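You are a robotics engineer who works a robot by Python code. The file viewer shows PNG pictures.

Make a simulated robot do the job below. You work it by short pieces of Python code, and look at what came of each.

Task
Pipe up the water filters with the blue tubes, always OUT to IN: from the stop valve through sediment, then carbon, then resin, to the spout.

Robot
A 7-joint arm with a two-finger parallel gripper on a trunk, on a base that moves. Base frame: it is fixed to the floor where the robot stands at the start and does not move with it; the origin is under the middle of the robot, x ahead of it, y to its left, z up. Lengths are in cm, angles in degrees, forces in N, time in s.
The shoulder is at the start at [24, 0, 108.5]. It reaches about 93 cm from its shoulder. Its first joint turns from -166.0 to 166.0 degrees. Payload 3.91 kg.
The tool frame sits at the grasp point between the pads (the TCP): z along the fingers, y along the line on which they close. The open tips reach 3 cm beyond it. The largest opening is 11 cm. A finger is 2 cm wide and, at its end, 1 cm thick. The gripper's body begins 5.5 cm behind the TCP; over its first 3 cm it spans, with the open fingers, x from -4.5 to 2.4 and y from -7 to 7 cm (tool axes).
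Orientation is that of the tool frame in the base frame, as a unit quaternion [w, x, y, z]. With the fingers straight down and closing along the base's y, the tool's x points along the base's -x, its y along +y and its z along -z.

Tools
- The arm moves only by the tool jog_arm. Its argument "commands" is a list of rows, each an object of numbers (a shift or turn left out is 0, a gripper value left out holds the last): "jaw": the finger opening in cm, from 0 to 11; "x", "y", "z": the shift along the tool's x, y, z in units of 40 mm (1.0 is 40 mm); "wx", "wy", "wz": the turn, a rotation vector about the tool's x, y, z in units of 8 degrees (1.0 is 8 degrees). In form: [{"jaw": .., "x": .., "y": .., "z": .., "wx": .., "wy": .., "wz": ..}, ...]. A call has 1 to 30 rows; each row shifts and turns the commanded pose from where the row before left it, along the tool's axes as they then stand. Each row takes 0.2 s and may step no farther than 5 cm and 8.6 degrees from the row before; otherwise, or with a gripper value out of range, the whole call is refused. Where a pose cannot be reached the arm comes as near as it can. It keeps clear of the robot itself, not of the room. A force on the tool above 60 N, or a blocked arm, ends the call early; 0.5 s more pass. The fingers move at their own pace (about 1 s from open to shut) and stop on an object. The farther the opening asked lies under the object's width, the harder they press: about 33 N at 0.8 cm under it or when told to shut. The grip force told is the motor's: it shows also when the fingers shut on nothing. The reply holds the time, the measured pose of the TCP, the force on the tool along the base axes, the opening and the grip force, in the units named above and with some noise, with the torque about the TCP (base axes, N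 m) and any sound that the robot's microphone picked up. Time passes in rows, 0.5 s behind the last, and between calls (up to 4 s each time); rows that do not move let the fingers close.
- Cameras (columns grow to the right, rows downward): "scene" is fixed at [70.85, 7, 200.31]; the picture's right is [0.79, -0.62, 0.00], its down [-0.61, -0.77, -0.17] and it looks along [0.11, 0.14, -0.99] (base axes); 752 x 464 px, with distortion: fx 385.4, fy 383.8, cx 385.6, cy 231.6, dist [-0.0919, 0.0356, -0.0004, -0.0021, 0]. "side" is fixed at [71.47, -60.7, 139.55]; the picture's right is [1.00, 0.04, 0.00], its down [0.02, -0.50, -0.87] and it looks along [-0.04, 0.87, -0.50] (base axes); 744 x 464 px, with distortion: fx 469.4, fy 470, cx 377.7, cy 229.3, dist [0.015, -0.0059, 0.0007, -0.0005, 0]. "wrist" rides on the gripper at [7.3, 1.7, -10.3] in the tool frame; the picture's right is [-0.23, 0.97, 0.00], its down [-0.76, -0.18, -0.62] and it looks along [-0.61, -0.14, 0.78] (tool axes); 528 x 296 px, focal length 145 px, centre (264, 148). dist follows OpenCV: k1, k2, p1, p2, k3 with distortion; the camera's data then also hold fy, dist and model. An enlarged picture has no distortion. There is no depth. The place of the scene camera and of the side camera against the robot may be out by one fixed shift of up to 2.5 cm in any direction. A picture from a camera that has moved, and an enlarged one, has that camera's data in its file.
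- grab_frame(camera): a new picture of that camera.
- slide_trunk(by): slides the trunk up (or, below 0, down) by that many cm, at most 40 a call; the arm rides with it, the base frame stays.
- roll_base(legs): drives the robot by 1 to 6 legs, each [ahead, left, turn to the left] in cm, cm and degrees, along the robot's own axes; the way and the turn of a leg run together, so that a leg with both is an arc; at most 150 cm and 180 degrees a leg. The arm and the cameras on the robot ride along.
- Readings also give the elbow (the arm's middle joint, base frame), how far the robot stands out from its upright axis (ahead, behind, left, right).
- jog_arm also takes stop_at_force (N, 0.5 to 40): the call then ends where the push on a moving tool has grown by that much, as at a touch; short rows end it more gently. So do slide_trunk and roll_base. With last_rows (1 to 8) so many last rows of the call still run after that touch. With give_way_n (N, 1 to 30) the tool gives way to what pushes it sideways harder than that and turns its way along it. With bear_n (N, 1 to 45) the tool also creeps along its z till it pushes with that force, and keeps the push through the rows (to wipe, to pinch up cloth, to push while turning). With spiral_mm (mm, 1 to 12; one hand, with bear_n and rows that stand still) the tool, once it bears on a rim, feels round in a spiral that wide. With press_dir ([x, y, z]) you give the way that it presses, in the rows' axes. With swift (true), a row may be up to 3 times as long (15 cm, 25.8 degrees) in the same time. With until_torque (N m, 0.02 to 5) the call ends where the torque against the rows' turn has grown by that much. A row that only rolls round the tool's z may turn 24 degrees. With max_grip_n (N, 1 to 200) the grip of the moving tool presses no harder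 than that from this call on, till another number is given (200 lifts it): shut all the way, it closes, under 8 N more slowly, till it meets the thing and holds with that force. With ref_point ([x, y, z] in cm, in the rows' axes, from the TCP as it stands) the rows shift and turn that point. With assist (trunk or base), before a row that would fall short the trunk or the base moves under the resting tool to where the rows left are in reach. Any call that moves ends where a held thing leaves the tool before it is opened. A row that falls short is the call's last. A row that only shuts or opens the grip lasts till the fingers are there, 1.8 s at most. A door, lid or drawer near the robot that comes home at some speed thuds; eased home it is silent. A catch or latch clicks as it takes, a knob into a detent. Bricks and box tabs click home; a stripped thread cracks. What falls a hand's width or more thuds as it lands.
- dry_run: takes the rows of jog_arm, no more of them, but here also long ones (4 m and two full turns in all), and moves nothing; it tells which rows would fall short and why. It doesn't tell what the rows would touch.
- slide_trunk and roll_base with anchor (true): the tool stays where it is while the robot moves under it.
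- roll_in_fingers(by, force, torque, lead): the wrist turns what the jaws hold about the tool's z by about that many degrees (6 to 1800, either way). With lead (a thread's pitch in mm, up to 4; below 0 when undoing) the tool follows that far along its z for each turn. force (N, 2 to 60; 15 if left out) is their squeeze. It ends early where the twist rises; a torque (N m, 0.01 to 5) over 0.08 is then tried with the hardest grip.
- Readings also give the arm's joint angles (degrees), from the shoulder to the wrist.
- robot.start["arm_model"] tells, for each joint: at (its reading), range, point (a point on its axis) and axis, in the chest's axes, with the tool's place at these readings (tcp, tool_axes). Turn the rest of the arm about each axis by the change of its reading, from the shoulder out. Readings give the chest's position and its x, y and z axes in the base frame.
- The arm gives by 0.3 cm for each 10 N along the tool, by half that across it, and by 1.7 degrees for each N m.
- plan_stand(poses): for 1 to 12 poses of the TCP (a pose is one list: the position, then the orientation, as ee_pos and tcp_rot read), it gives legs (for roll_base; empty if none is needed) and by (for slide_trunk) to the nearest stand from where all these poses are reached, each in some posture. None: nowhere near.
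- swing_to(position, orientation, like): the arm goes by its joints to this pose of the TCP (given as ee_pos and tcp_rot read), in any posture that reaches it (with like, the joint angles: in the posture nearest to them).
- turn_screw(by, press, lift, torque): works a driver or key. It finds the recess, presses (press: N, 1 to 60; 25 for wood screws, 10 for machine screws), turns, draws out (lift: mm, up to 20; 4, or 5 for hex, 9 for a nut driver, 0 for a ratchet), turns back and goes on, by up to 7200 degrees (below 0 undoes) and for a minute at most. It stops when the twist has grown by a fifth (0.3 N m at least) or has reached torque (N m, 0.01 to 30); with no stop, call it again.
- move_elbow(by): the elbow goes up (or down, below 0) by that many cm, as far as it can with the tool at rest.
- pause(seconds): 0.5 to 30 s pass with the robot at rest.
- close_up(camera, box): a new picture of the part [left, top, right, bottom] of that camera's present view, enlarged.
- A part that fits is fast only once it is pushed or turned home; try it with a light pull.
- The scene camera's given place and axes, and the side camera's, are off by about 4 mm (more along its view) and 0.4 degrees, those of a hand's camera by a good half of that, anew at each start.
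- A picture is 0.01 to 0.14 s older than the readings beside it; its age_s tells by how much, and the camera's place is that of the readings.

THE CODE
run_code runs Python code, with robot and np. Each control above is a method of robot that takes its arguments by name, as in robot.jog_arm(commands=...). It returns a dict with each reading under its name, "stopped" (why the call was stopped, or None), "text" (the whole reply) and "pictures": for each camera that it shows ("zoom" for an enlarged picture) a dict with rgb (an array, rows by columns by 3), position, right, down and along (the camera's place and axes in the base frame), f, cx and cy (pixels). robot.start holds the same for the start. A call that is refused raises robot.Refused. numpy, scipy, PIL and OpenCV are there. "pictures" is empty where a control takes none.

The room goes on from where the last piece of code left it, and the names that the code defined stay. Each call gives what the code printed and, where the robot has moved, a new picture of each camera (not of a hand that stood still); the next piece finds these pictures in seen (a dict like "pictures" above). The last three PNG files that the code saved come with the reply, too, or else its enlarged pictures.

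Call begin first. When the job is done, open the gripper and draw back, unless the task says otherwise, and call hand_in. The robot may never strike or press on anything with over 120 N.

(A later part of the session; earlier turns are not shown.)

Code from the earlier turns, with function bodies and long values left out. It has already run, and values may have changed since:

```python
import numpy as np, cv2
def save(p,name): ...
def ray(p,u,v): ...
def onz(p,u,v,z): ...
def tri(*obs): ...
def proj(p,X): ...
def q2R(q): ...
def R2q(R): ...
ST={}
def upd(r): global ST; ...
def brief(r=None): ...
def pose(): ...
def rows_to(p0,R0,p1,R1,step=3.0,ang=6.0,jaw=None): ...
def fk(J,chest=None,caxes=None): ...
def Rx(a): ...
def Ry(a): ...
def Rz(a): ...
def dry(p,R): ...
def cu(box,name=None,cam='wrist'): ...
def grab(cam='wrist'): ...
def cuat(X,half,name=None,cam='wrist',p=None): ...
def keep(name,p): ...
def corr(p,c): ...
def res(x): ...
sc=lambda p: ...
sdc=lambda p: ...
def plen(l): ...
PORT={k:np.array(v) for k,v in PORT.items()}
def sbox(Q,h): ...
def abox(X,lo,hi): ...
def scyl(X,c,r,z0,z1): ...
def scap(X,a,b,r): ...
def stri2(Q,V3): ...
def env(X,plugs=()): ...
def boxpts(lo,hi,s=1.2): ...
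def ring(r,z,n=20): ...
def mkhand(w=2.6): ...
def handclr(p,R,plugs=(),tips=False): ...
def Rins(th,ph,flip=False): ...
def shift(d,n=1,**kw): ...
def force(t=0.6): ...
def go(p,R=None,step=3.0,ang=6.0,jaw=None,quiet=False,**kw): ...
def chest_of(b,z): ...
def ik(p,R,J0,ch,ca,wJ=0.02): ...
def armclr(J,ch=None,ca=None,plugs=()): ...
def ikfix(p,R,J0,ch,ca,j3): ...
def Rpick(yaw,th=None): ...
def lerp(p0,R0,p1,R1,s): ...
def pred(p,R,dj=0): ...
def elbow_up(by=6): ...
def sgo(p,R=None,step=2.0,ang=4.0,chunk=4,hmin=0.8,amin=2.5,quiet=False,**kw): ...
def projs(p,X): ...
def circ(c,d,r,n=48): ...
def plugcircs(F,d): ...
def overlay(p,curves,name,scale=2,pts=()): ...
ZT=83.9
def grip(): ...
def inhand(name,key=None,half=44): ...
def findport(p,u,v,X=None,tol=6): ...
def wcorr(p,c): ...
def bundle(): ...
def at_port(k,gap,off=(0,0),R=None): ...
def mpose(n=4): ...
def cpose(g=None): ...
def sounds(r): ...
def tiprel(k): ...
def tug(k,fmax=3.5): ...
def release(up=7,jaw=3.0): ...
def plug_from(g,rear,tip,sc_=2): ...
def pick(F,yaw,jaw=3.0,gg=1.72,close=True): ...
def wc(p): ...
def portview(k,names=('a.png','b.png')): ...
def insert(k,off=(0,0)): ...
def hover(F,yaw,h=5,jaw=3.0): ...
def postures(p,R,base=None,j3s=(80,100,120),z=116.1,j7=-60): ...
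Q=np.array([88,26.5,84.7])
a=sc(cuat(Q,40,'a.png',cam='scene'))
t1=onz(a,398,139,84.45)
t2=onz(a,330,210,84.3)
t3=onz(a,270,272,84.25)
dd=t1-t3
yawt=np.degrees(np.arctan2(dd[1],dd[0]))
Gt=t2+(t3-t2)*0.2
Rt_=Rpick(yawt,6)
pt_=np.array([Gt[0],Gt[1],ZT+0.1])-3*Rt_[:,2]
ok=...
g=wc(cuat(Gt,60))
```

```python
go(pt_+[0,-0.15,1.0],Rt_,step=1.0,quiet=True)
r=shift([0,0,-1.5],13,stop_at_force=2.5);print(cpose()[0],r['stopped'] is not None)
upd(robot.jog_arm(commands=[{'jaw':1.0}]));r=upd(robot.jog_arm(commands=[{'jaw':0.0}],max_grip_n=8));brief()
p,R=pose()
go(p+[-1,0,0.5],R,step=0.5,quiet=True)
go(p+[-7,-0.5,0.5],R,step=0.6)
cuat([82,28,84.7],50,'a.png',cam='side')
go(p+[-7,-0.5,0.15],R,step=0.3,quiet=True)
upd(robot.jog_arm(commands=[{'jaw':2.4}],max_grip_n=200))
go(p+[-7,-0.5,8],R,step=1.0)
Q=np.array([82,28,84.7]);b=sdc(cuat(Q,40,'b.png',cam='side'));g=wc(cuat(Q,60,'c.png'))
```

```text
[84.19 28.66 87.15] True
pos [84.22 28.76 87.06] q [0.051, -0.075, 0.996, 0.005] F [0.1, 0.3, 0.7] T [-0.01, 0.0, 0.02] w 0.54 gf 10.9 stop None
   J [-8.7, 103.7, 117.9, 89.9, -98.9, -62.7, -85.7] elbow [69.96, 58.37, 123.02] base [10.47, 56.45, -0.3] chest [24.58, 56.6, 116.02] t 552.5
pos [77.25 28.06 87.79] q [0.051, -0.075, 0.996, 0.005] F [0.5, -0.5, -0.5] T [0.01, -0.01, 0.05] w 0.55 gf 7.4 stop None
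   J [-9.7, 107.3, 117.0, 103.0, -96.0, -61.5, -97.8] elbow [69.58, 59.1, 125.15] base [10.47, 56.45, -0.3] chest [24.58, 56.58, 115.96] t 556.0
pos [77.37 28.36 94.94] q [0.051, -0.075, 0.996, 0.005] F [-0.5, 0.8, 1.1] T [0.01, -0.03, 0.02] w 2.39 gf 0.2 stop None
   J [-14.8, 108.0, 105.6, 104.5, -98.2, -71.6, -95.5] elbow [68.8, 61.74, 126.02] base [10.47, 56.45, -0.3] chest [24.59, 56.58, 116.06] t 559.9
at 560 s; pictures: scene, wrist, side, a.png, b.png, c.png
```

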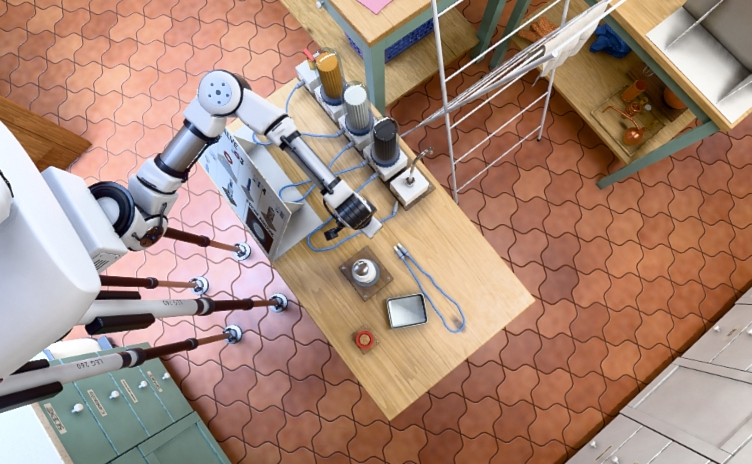

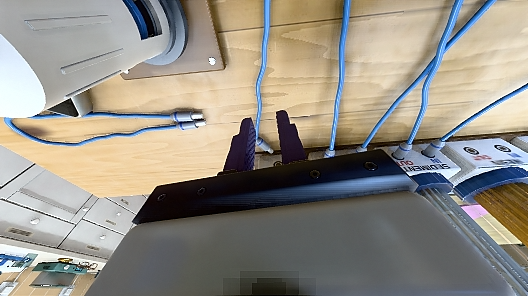

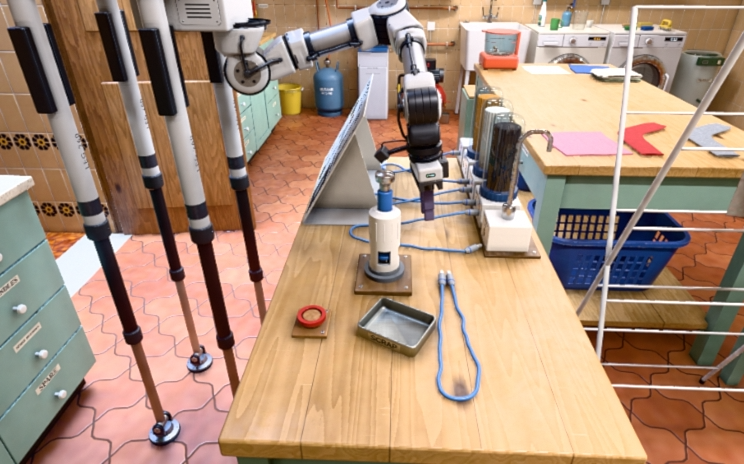

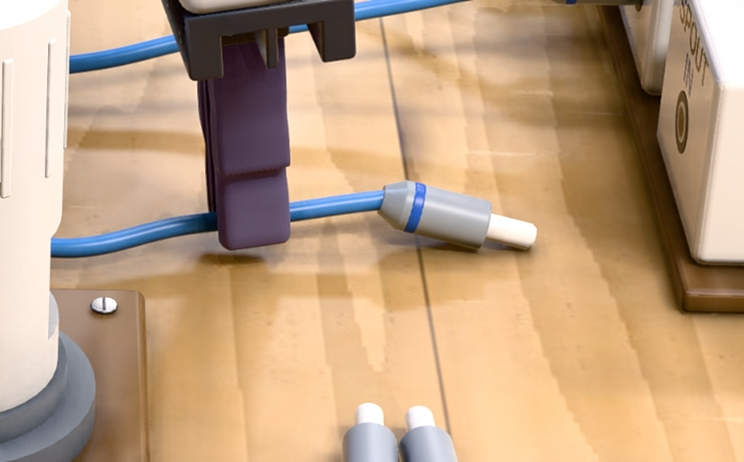

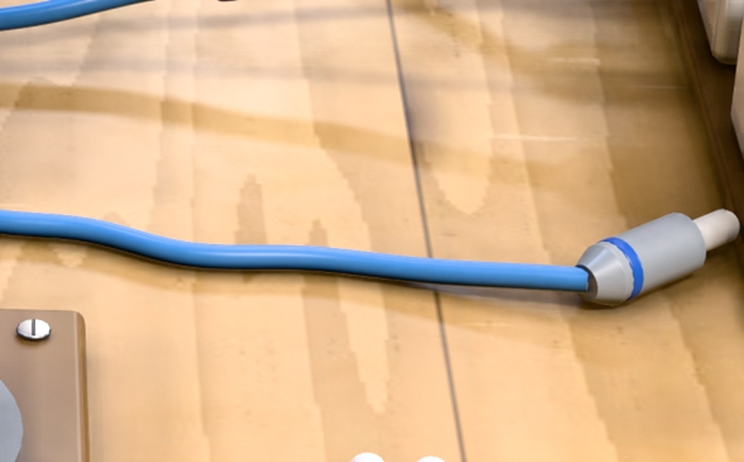

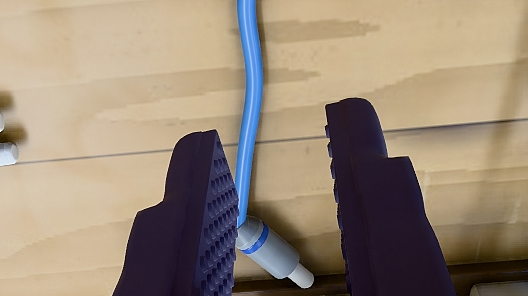

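```python
F,yaw=plug_from(g,(243,230),(307,282),1)
print(tri((g,307,282),(b,735,220)),tri((g,243,230),(b,587,280)))
R=Rpick(yaw);d=Rz(yaw)@[1,0,0];G=F-1.72*d;p=G-2.72*R[:,2];print(handclr(p,R))
postures(p,R,None,(115,125))
ok,g=hover(F,yaw,jaw=2.8)
```

```text
len 4.18 yaw 36.4 F [88.74 28.35 84.66]
(array([89.79, 29.03, 84.71]), [0.17, 0.17]) (array([86.15, 26.5 , 84.7 ]), [0.04, 0.04])
(2.44, 'flush', 'cam')
   None [  -1.   98.  115.   85.  -80.  -78. -123.] err 0.0 [ 70.47  53.81 119.75] (2.1, 'card', 10)
   None [   3.  105.  125.   85.  -88.  -70. -124.] err 0.0 [ 69.58  51.51 123.69] (4.9, 'flush', 25)
   elbow -> [67.13, 59.46, 131.34] J [-11.0, 117.5, 114.9, 104.5, -107.0, -61.8, -93.1] None
   elbow -> [66.53, 51.24, 132.95] J [4.2, 121.2, 132.8, 93.7, -106.8, -58.3, -111.0] None
pos [86.4  26.68 92.18] q [0.198, -0.304, 0.929, 0.065] F [0.4, -0.4, -0.5] T [-0.02, -0.01, 0.01] w 2.77 gf 0.0 stop None
   J [7.1, 116.8, 132.6, 86.7, -101.0, -64.9, -120.8] elbow [67.27, 49.76, 130.25] base [10.47, 56.45, -0.3] chest [24.45, 56.54, 115.8] t 565.2
   clr (5.2, 'flush', 25) (2.38, 'flush', 'cam')
at 565 s; pictures: scene, wrist, side, a.png
```

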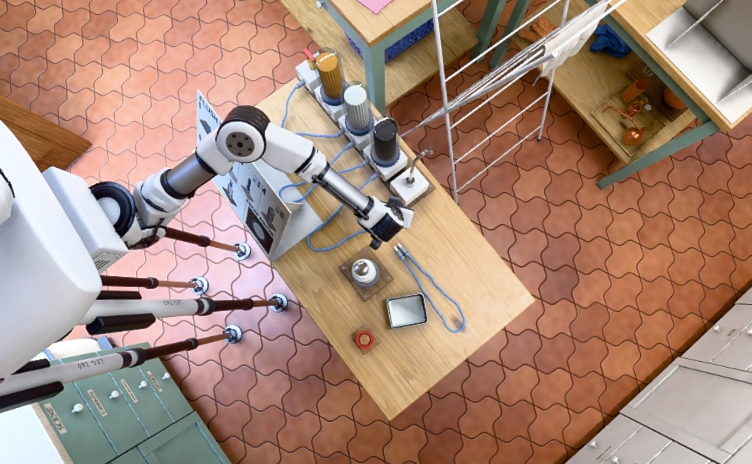

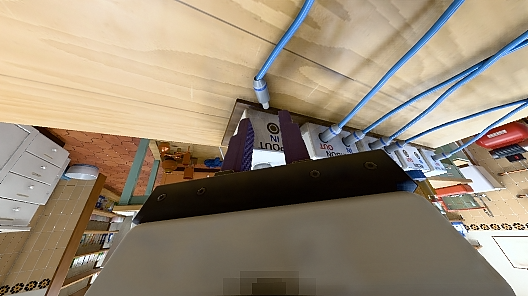

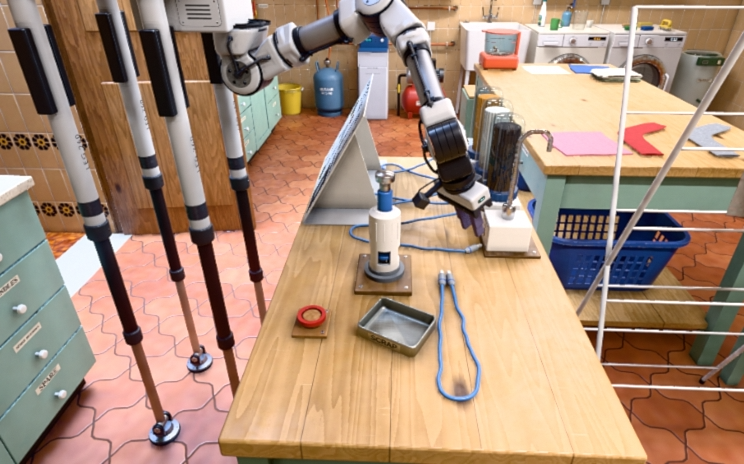

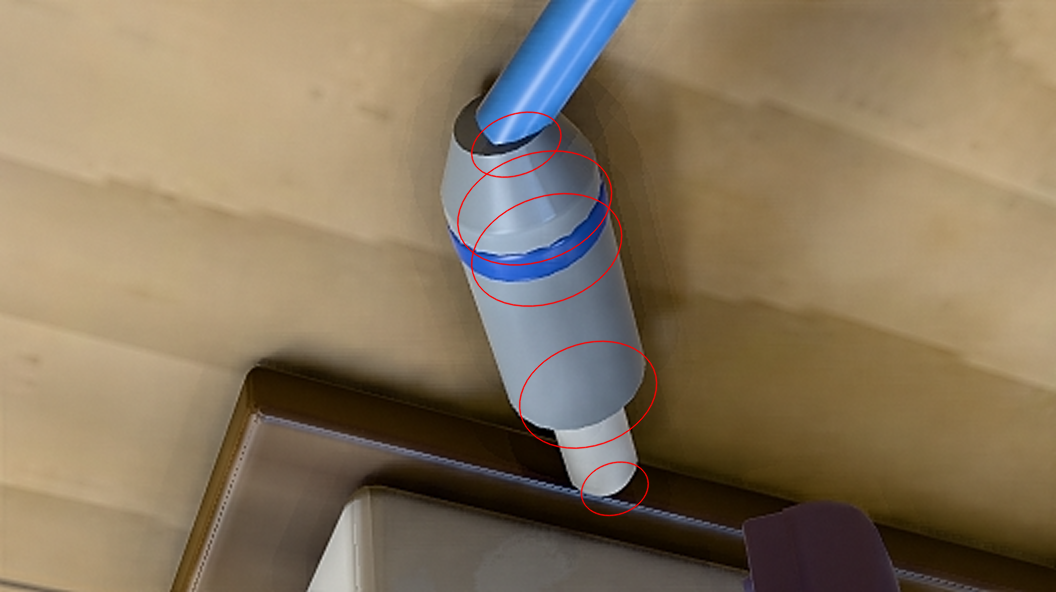

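```python
F,yaw=plug_from(g,(499,123),(605,468))
if pick(F,yaw,jaw=2.5):
    p,R=pose();ok=sgo(p+[-0.8,0,4],R,step=0.8,quiet=True)
    if ok: ok=sgo([84,32,100],Rpick(5),step=1.2)
    cu([224,108,312,157],'a.png')
```

```text
len 4.55 yaw 37.1 F [88.55 28.14 84.66]
down at [86.34 26.34 87.12] aim [86.3  26.44 87.14] True [0.2, -0.5, 1.2]
pos [86.28 26.22 87.19] q [0.197, -0.313, 0.927, 0.067] F [-1.0, -0.3, -0.5] T [0.03, 0.03, 0.03] w 1.27 gf 33.6 stop None
   J [3.5, 104.5, 123.9, 84.2, -87.7, -71.5, -124.7] elbow [69.98, 51.11, 123.27] base [10.47, 56.45, -0.3] chest [24.6, 56.45, 116.12] t 572.3
pos [ 83.94  32.09 100.22] q [0.207, -0.041, 0.978, 0.009] F [0.4, -0.2, 0.4] T [-0.02, 0.04, 0.0] w 1.27 gf 33.0 stop None
   J [-21.3, 108.6, 100.0, 107.6, -80.7, -75.7, -93.8] elbow [67.65, 65.69, 126.92] base [10.47, 56.45, -0.3] chest [24.6, 56.58, 116.16] t 577.7
   clr (8.1, 'card', 10) (7.67, 'card', 'cam')
at 578 s; pictures: scene, wrist, side, a.png
```

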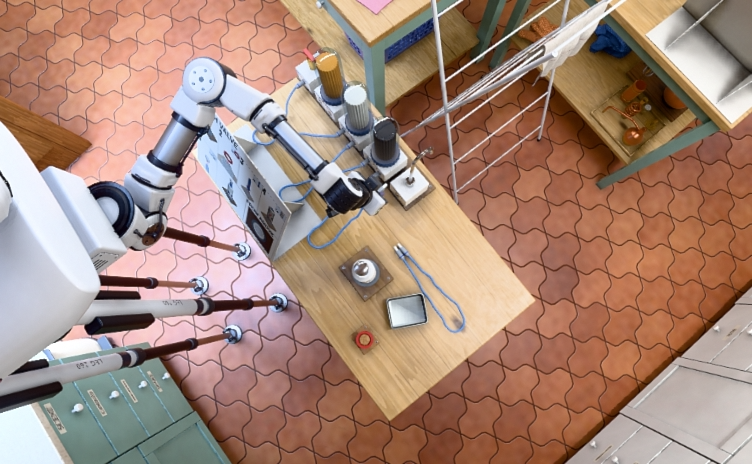

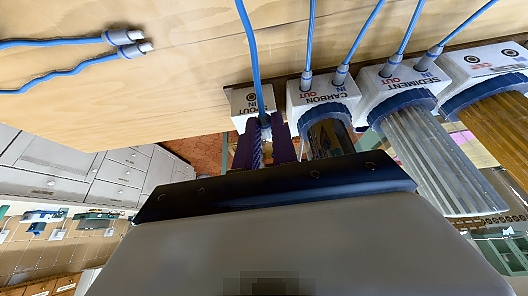

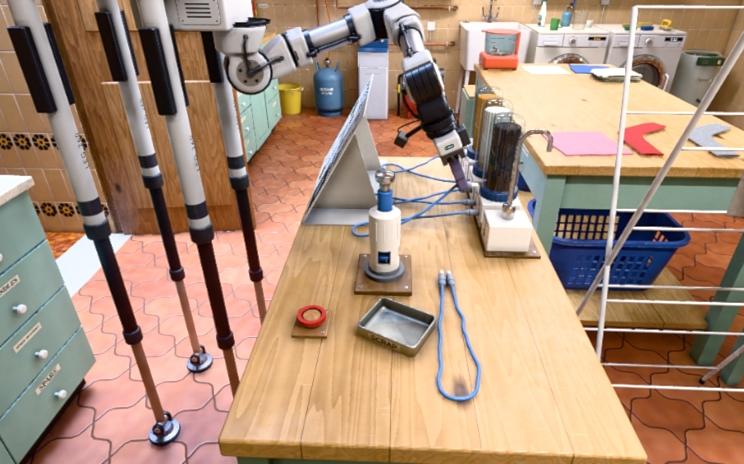

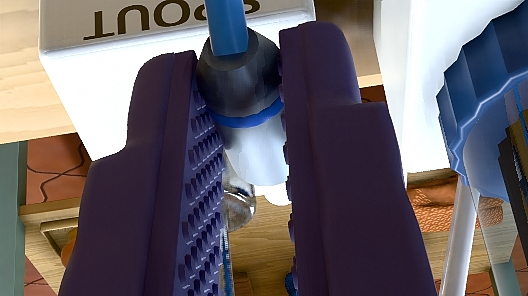

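```python
ok=sgo([83,38,117],Rpick(0),step=1.2)
r=upd(robot.roll_base(legs=[[0,28,0.3]],stop_at_force=3));brief()
cu([230,70,430,270],'a.png',cam='scene')
cu([340,50,560,270],'b.png',cam='side')
```

```text
pos [ 83.02  38.27 117.01] q [0.209, -0.002, 0.978, 0.002] F [0.1, -0.4, 0.2] T [-0.02, -0.01, 0.01] w 1.27 gf 32.8 stop None
   J [-34.1, 110.7, 74.7, 107.6, -90.8, -92.2, -76.3] elbow [63.85, 72.15, 129.6] base [10.47, 56.45, -0.3] chest [24.61, 56.54, 116.01] t 583.3
   clr (10.6, 'card', 10) (13.05, 'card', 'cam')
pos [ 83.14  66.76 116.96] q [0.209, -0.003, 0.978, 0.002] F [-0.1, -0.3, -0.6] T [-0.02, 0.01, 0.0] w 1.27 gf 33.0 stop None
   J [-34.0, 110.7, 74.8, 107.6, -90.8, -92.1, -76.3] elbow [64.14, 100.68, 129.37] base [10.82, 84.63, -0.0] chest [24.73, 84.93, 115.98] t 589.8
at 591 s; pictures: scene, wrist, side, a.png, b.png
```

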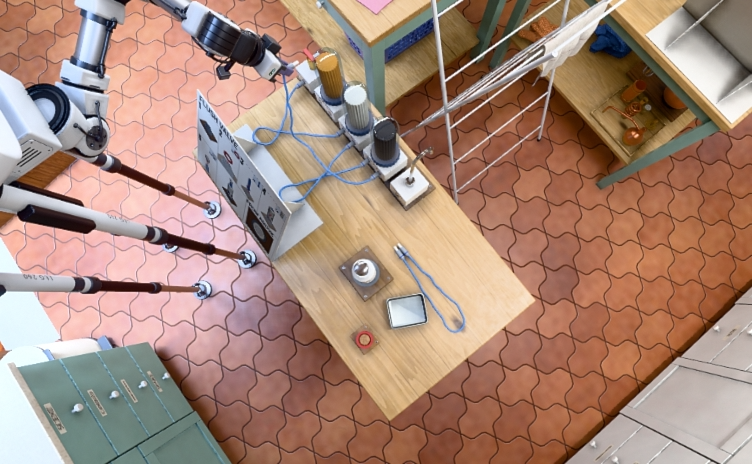

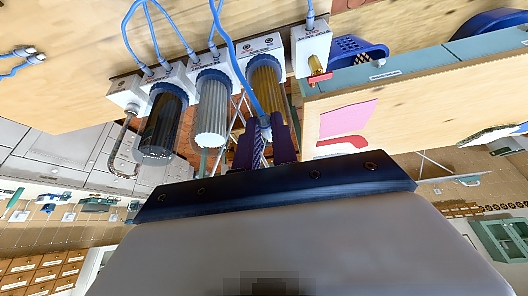

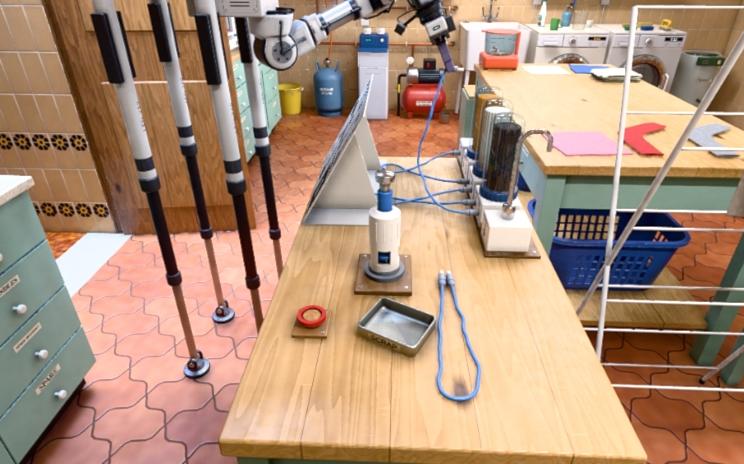

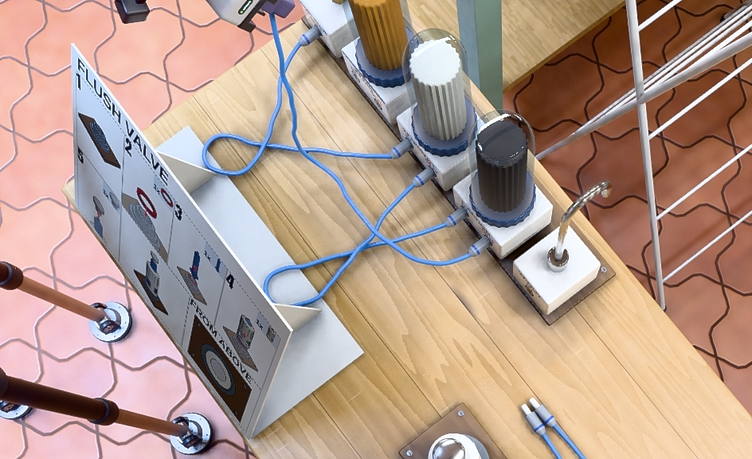

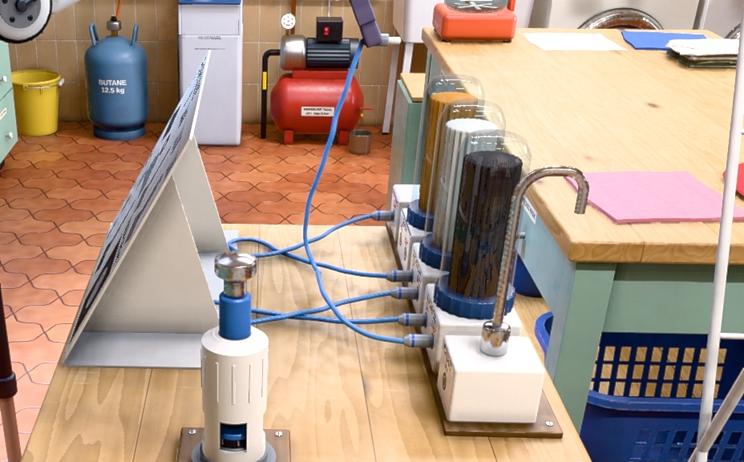

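```python
ok=sgo([83.5,70,100],Rpick(0),step=1.2,quiet=True)
if ok: ok=sgo(*at_port('rIN',1.5),step=1.2)
portview('rIN')
```

```text
elbow -> [64.33, 103.07, 124.9] J [-36.7, 105.3, 101.0, 117.5, -73.8, -70.1, -85.9] None
pos [84.35 69.21 90.08] q [0.202, 0.0, 0.979, 0.001] F [0.7, 0.4, 0.2] T [-0.02, 0.02, 0.03] w 1.27 gf 33.0 stop None
   J [-33.4, 99.9, 107.9, 114.3, -66.8, -67.1, -88.2] elbow [66.25, 101.88, 121.19] base [10.82, 84.62, -0.0] chest [24.67, 84.87, 116.23] t 599.9
   clr (5.0, 'card', 20) (4.28, 'housing', 'box')
tip rel port [-1.46  0.01  0.06] dir [ 1.   -0.   -0.01] side px: tip [446.49 238.69] front [384.89 236.99] rear [255.68 233.43] port [506.43 242.34] px/cm 40.9
at 600 s; pictures: scene, wrist, side, a.png, b.png
```

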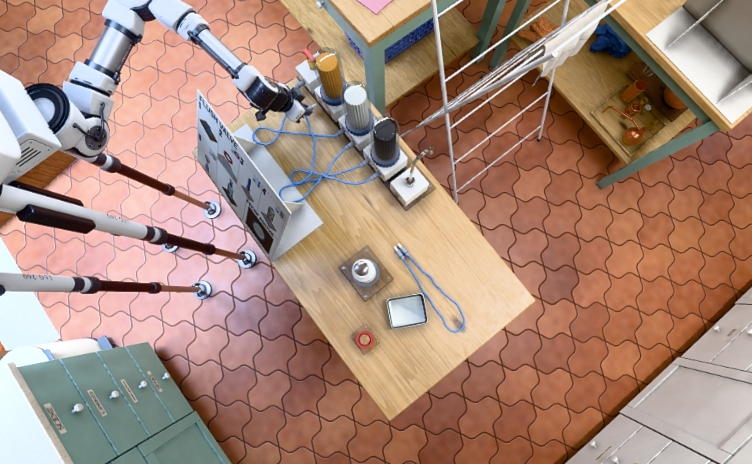

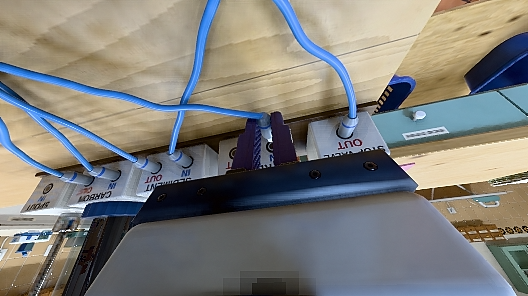

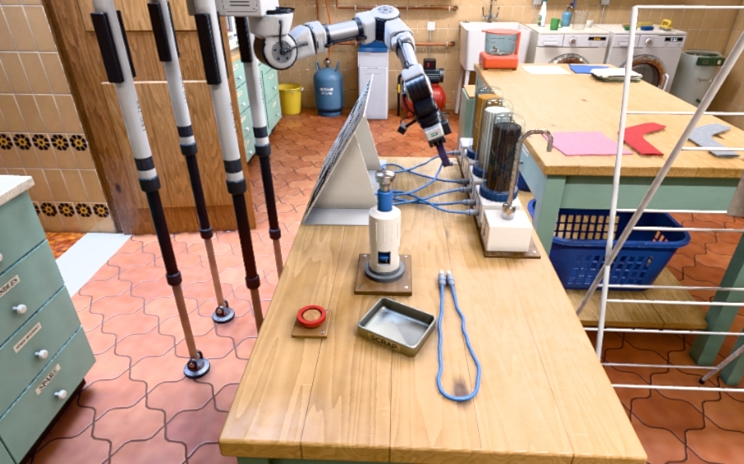

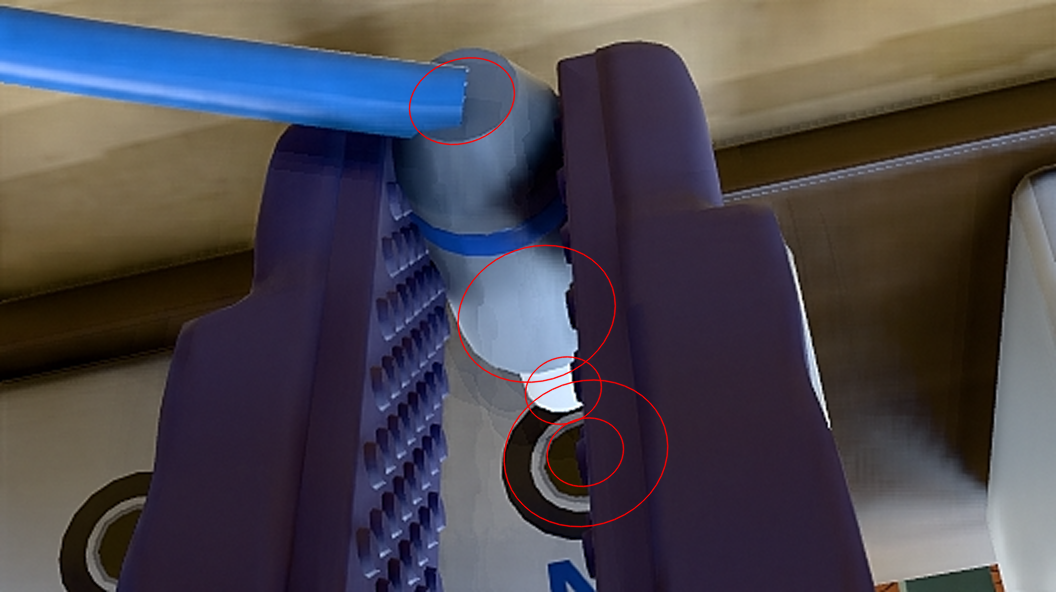

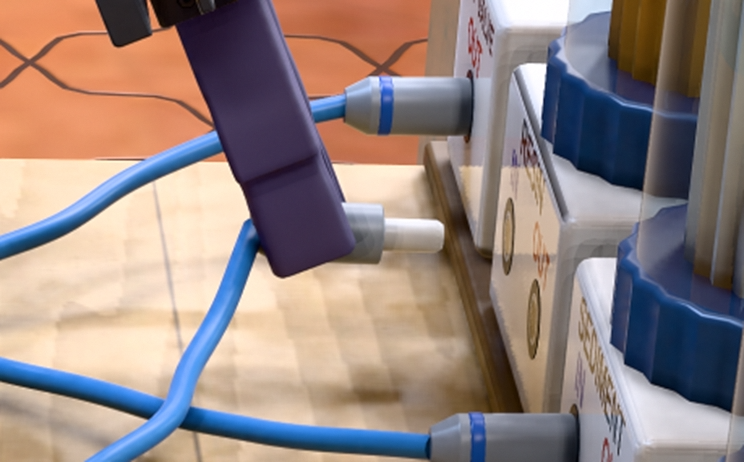

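```python
ok=insert('rIN',(0,0.07));print(ok)
if ok and tug('rIN'):
    release(10,jaw=2.8)
    sgo([84,70,117],Rpick(45))
cuat(PORT['rIN']+[-2,-3,0],40,'a.png',cam='side')
cu([230,70,430,270],'b.png',cam='scene')
a=sc(cu([375,225,445,285],'c.png',cam='scene'))
```

```text
pre [-0.49 -0.04 -0.12]
   0 [-0.05  0.09 -0.  ] [ 0.1 -0.9  0.1] 1.27 []
   1 [ 0.13  0.05 -0.04] [-0.6 -0.7  0.5] 1.27 []
   2 [0.26 0.02 0.13] [-1.   0.4 -0.3] 1.27 []
   3 [ 0.29 -0.05  0.17] [-2.8 -0.7 -2. ] 1.27 []
   4 [ 0.44 -0.04  0.  ] [-2.9 -1.8 -3.4] 1.27 []
   5 [0.78 0.04 0.05] [-2.8 -1.1 -2.6] 1.27 []
   6 [ 0.94 -0.09  0.03] [-3.7 -0.9 -2.5] 1.27 []
   7 [ 0.97 -0.    0.07] [-5.1  0.  -1.9] 1.27 []
   8 [ 1.07 -0.12  0.05] [-7.9  0.4 -2.1] 1.27 []
   9 [ 1.25 -0.05 -0.01] [-12.4   1.    1.5] 1.27 []
   10 [1.5  0.02 0.07] [-8.6  0.6 -1. ] 1.27 ['heard: snap']
   11 [ 1.63 -0.05  0.04] [-9.9  0.3 -1.9] 1.27 []
   12 [ 1.63 -0.05  0.04] [-11.6   0.5  -1.5] 1.27 []
   13 [ 1.63 -0.04  0.03] [-14.6   0.8  -0.7] 1.27 []
True
  tug [ 1.63 -0.04  0.04] [-10.4   1.8  -1.2] []
  tug [ 1.6  -0.06  0.04] [-2.   0.9 -0.2] []
  tug [ 1.6  -0.06  0.03] [-1.3  0.1 -1.3] []
  tug [ 1.64 -0.02 -0.03] [ 1.2 -1.1 -1.6] []
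  tug [1.59 0.   0.08] [ 4.8 -1.5 -1.2] []
  neutral [ 1.57 -0.01 -0.02] [0.3, -0.4, -1.0] held True
pos [86.44 68.92 99.82] q [0.206, -0.001, 0.978, 0.001] F [0.1, -0.6, 0.4] T [0.0, 0.01, -0.01] w 2.78 gf 0.1 stop None
   J [-34.9, 107.3, 98.3, 111.5, -79.3, -71.1, -80.8] elbow [65.01, 101.77, 126.26] base [10.82, 84.62, -0.0] chest [24.63, 84.84, 116.03] t 614.2
   clr (9.4, 'housing', 25) (2.23, 'housing', 'box')
pos [ 84.19  69.99 116.67] q [0.191, -0.376, 0.903, 0.081] F [0.0, -0.3, -0.7] T [0.0, 0.01, 0.02] w 2.78 gf 0.0 stop None
   J [-28.5, 114.6, 81.4, 98.6, -94.0, -105.0, -114.5] elbow [64.84, 97.26, 131.19] base [10.82, 84.62, -0.0] chest [24.67, 84.82, 115.91] t 618.1
   clr (16.4, 'card', 8) (11.31, 'housing', 'body')
at 618 s; pictures: scene, wrist, side, a.png, b.png, c.png
```

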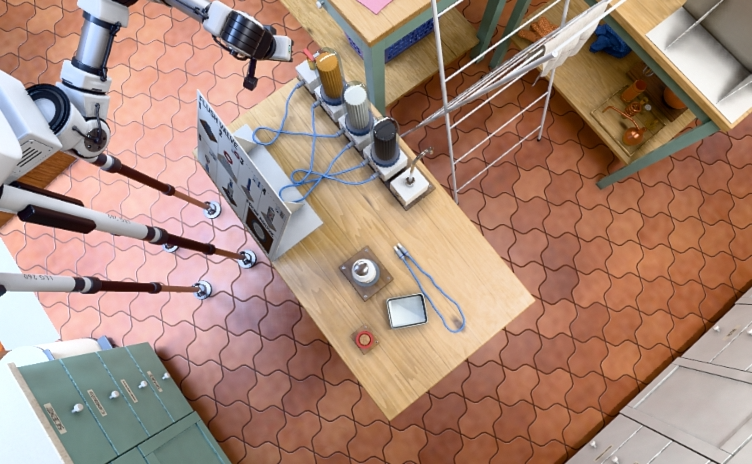

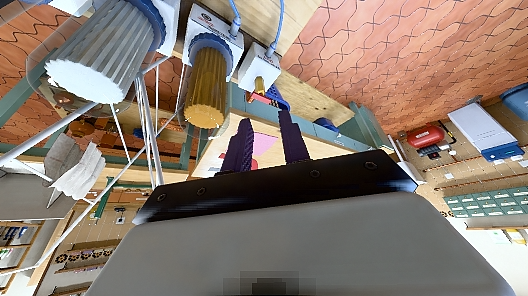

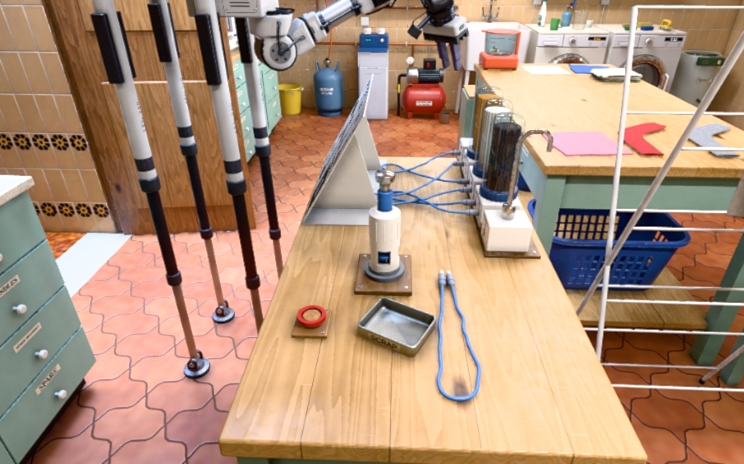

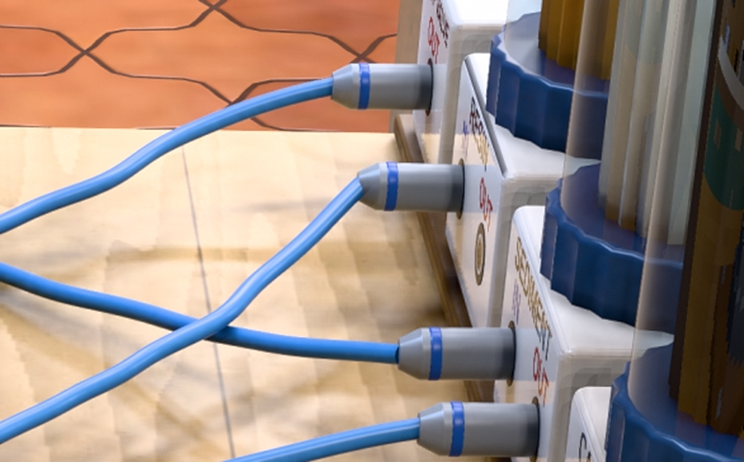

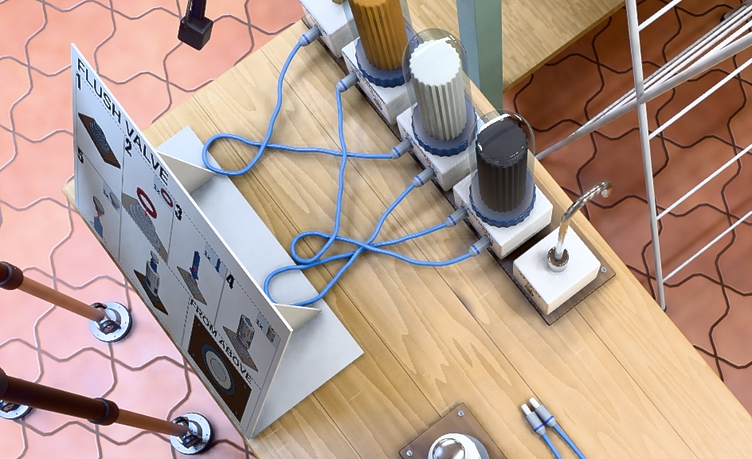

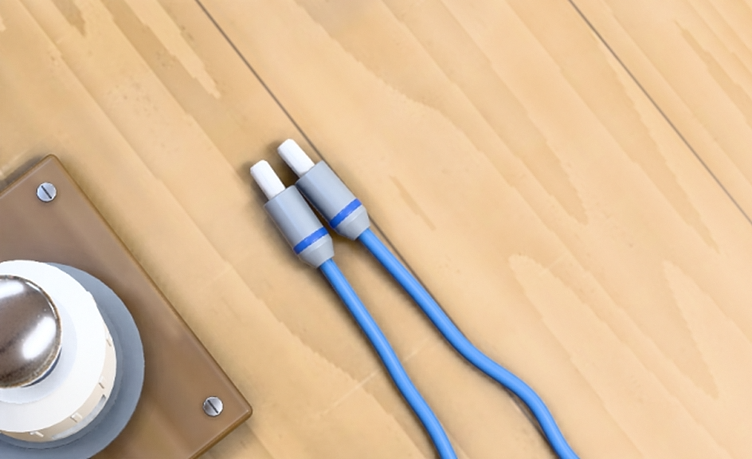

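```python
t1=onz(a,367,237,84.55);t2=onz(a,420,297,84.35);t3=onz(a,468,350,84.25);print(t1,t2,t3, onz(a,395,365,84.25))
dd=t1-t3;yawt=np.degrees(np.arctan2(dd[1],dd[0]));print(yawt)
Gt=t2+(t3-t2)*0.5;Rt_=Rpick(yawt,6);pt_=np.array([Gt[0],Gt[1],ZT+0.1])-3*Rt_[:,2];print(pt_,handclr(pt_,Rt_))
for base in([10,-10,0],[10,-20,0]): postures(pt_,Rt_,base,(115,130))
r=upd(robot.roll_base(legs=[[0,-72,0]]));brief()
r=upd(robot.roll_base(legs=[[-0.5,-28,0]],anchor=True));brief()
ok=sgo([84,5,104],Rpick(80,12))
if ok: ok=sgo(pt_+[0,0,3],Rt_,jaw=1.8)
g=wc(cuat(Gt,60));overlay(g,[np.array([t1,t2,t3])],'a.png',pts=[Gt])
```

```text
[82.04 13.8  84.55] [82.23 10.67 84.35] [82.42  7.89 84.25] [79.8   9.2  84.25]
93.64594505986294
[82.34  8.97 86.98] (7.1, 'flush', 'body')
   [10, -10, 0] [ -63.  103.  115.   99.  -95.  -67. -126.] err 0.0 [ 52.58  20.23 122.69] (2.5, 'flush', 20)
   [10, -10, 0] [ -55.  115.  130.   99. -109.  -53. -123.] err 0.0 [ 55.2   16.06 129.26] (5.3, 'flush', 22)
   [10, -20, 0] [ -69.  101.  115.   89.  -96.  -68. -111.] err 0.0 [ 49.6   12.11 121.5 ] (4.0, 'flush', 20)
   [10, -20, 0] [ -62.  112.  130.   89. -111.  -55. -108.] err 0.0 [ 52.39   8.96 127.32] (6.0, 'flush', 22)
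pos [ 83.67  -2.22 116.76] q [0.191, -0.372, 0.905, 0.08] F [0.0, 0.5, 0.3] T [0.02, -0.01, 0.0] w 2.78 gf 0.1 stop None
   J [-28.5, 114.6, 81.4, 98.7, -94.0, -105.0, -114.5] elbow [64.44, 25.3, 131.32] base [9.9, 13.41, -0.6] chest [24.32, 13.23, 116.04] t 623.9
pos [ 83.71  -2.08 116.82] q [0.191, -0.371, 0.905, 0.08] F [0.6, -0.7, 0.6] T [-0.03, 0.01, 0.0] w 2.78 gf 0.1 stop None
   J [-66.0, 108.1, 73.7, 106.1, -88.0, -99.1, -85.8] elbow [50.82, 14.96, 127.89] base [9.28, -14.32, -0.6] chest [23.64, -14.53, 116.09] t 630.1
pos [ 84.02   5.03 104.05] q [0.08, -0.639, 0.762, 0.067] F [0.0, -0.9, -0.1] T [-0.01, 0.0, 0.0] w 2.78 gf 0.0 stop None
   J [-67.1, 97.1, 84.6, 97.5, -86.5, -98.7, -110.4] elbow [50.97, 16.84, 120.62] base [9.28, -14.32, -0.6] chest [23.42, -14.41, 116.12] t 633.8
   clr (10.6, 'flush', 17) (12.23, 'flush', 'body')
   elbow -> [50.15, 15.25, 127.31] J [-67.1, 108.5, 94.6, 97.5, -96.5, -87.4, -110.0] None
   elbow -> [50.43, 14.63, 128.86] J [-66.4, 112.8, 109.3, 97.6, -102.8, -72.5, -113.5] None
pos [82.41  8.75 89.99] q [-0.038, 0.728, -0.683, -0.039] F [0.4, 0.7, 0.5] T [0.0, -0.01, -0.01] w 1.76 gf 0.1 stop None
   J [-67.7, 103.8, 111.8, 95.3, -96.8, -70.4, -119.0] elbow [50.26, 16.87, 123.13] base [9.28, -14.32, -0.6] chest [23.45, -14.44, 116.04] t 638.0
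   clr (4.8, 'flush', 21) (7.31, 'flush', 'body')
at 638 s; pictures: scene, wrist, side, a.png
```

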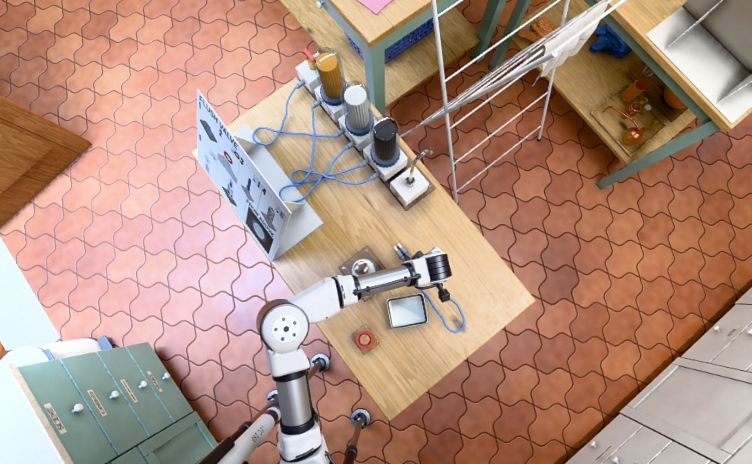

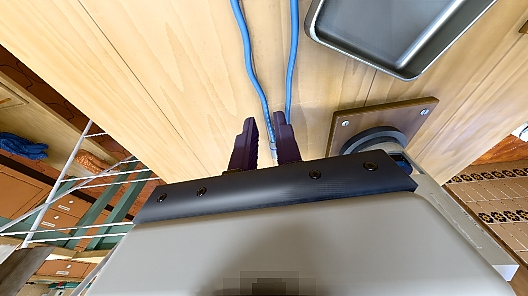

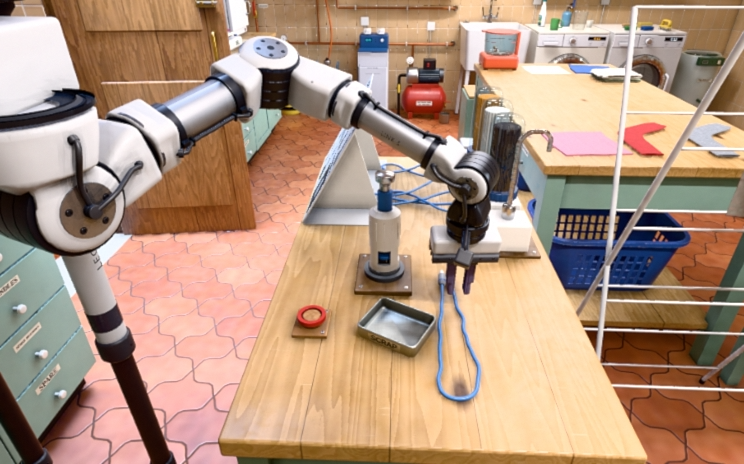

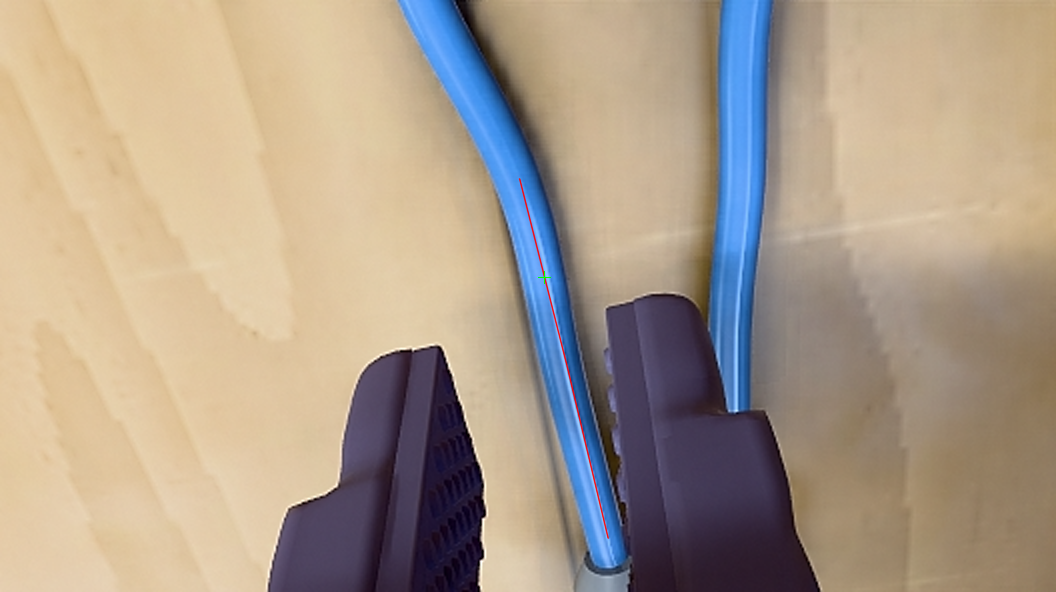

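```python
elbow_up(6)
go(pt_+[0.2,0,1.0],Rt_,step=1.0,quiet=True);print(armclr(ST['joint angles']))
r=shift([0,0,-1.5],13,stop_at_force=2.5);print(cpose()[0],r['stopped'] is not None,armclr(ST['joint angles']))
upd(robot.jog_arm(commands=[{'jaw':1.0}]));r=upd(robot.jog_arm(commands=[{'jaw':0.0}],max_grip_n=8));brief()
p,R=pose()
go(p+[1,0,1.5],R,step=0.5,quiet=True)
go(p+[7,0,1.5],Rz(-8)@R,step=0.8,quiet=True)
go(p+[7,0,0.2],Rz(-8)@R,step=0.3,quiet=True)
upd(robot.jog_arm(commands=[{'jaw':2.4}],max_grip_n=200))
go(p+[7,0,8],Rz(-8)@R,step=1.0)
Q=np.array([86,14,84.7]);b=sdc(cuat(Q,60,'b.png',cam='side'));g=wc(cuat(Q,70,'c.png'));a=sc(cuat(Q,50,'a.png',cam='scene'))
```

```text
elbow -> [52.61, 13.55, 129.32] J [-61.2, 114.8, 125.8, 94.9, -110.4, -58.1, -115.0] None
(5.1, 'flush', 21)
[82.45  9.16 87.08] True (4.2, 'flush', 21)
pos [82.45  9.15 87.16] q [-0.038, 0.729, -0.683, -0.039] F [0.4, 0.1, 0.1] T [-0.02, -0.03, 0.01] w 0.55 gf 8.8 stop None
   J [-64.0, 106.8, 120.3, 94.0, -100.7, -62.6, -118.2] elbow [52.01, 15.24, 124.31] base [9.28, -14.32, -0.6] chest [23.55, -14.53, 115.9] t 643.8
pos [89.4   9.29 95.14] q [0.041, -0.679, 0.732, 0.035] F [0.3, -0.2, 0.4] T [0.01, 0.0, 0.01] w 2.36 gf 0.0 stop None
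   J [-57.8, 108.6, 113.9, 80.0, -107.3, -72.2, -102.5] elbow [54.81, 12.69, 125.67] base [9.28, -14.32, -0.6] chest [23.5, -14.44, 115.83] t 651.5
at 652 s; pictures: scene, wrist, side, b.png, c.png, a.png
```

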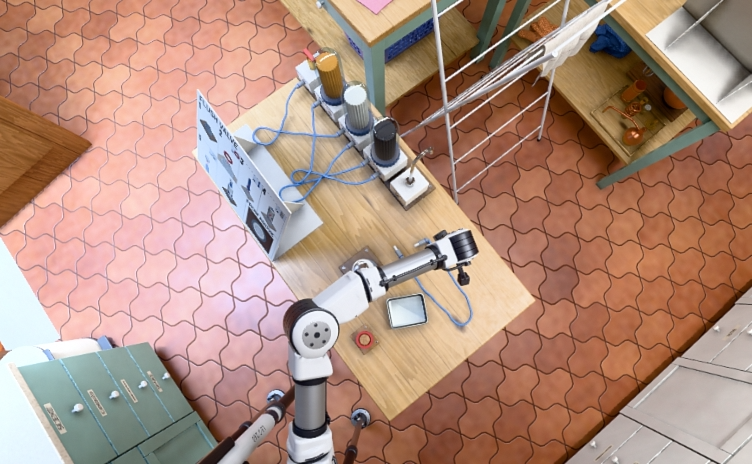

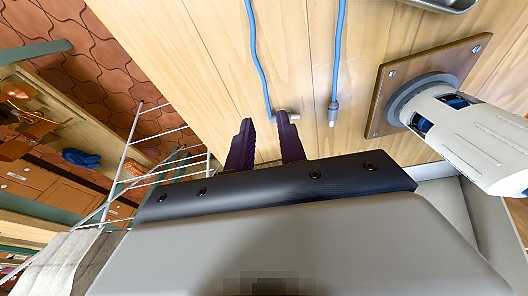

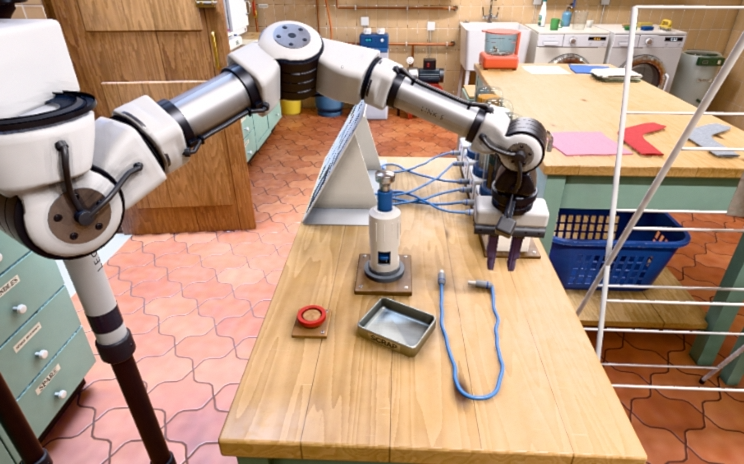

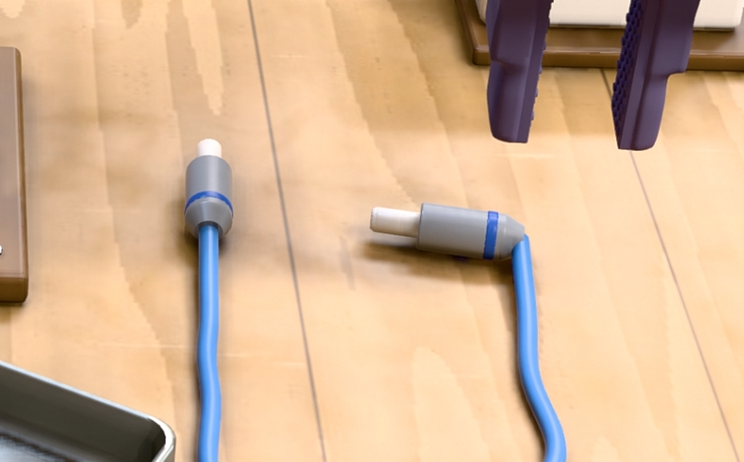

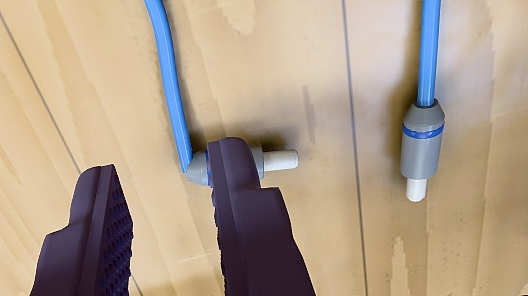

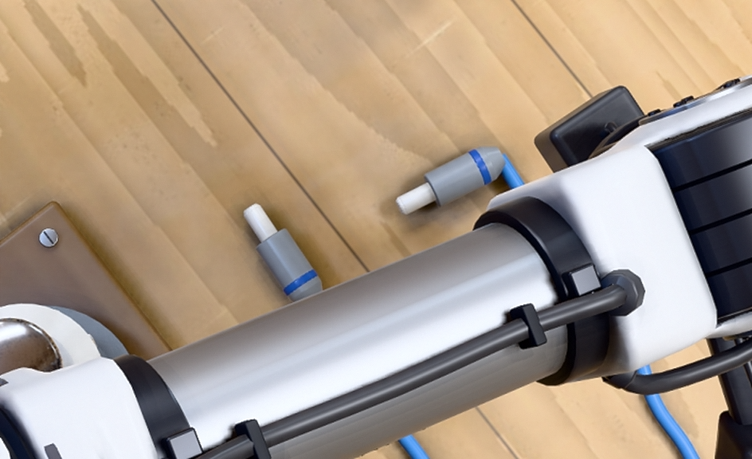

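```python
F,yaw=plug_from(a,(308,297),(253,210),1)
F,yaw=plug_from(g,(427,103),(415,196),1)
R=Rpick(yaw);d=Rz(yaw)@[1,0,0];G=F-1.72*d;p=G-2.72*R[:,2];print(handclr(p,R))
postures(p,R,None,(110,125));postures(p,R,[9,-24,0],(110,125))
r=upd(robot.roll_base(legs=[[0,-8,0]],anchor=True));brief()
ok=sgo([85,10,96],Rpick(yaw,20),quiet=True)
if ok: ok,g=hover(F,yaw,jaw=2.8)
```

```text
len 4.2 yaw 83.9 F [80.33 17.67 84.66]
len 4.63 yaw 84.7 F [80.14 17.43 84.66]
(2.6, 'flush', 'body')
   None [ -73.   96.  110.  101.  -70.  -80. -118.] err 0.0 [ 47.56  18.67 118.49] (1.0, 'flush', 21)
   None [ -65.  110.  125.  101.  -82.  -64. -122.] err 0.0 [ 50.8   15.39 126.46] (3.2, 'flush', 22)
   [9, -24, 0] [ -75.   95.  110.   89.  -70.  -75. -104.] err 0.0 [ 45.17   9.96 117.79] (3.4, 'flush', 22)
   [9, -24, 0] [ -69.  107.  125.   89.  -83.  -61. -108.] err 0.0 [ 48.12   7.71 124.45] (4.5, 'flush', 22)
pos [89.44  9.13 95.25] q [0.04, -0.678, 0.733, 0.04] F [1.1, 0.3, 0.3] T [0.01, -0.01, 0.0] w 2.36 gf 0.1 stop None
   J [-59.9, 104.9, 113.7, 69.5, -106.4, -74.4, -91.3] elbow [54.21, 5.75, 124.44] base [9.44, -22.28, -0.9] chest [23.46, -22.33, 116.13] t 653.9
pos [79.71 14.64 92.4 ] q [0.15, -0.658, 0.724, 0.142] F [-0.4, 0.4, 0.4] T [0.0, 0.01, -0.03] w 2.75 gf 0.0 stop None
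   J [-74.3, 107.8, 115.8, 93.8, -82.5, -69.6, -106.7] elbow [46.24, 9.79, 125.68] base [9.44, -22.29, -0.9] chest [23.39, -22.47, 116.15] t 657.0
   clr (6.1, 'flush', 22) (2.47, 'flush', 'body')
at 657 s; pictures: scene, wrist, side, a.png
```

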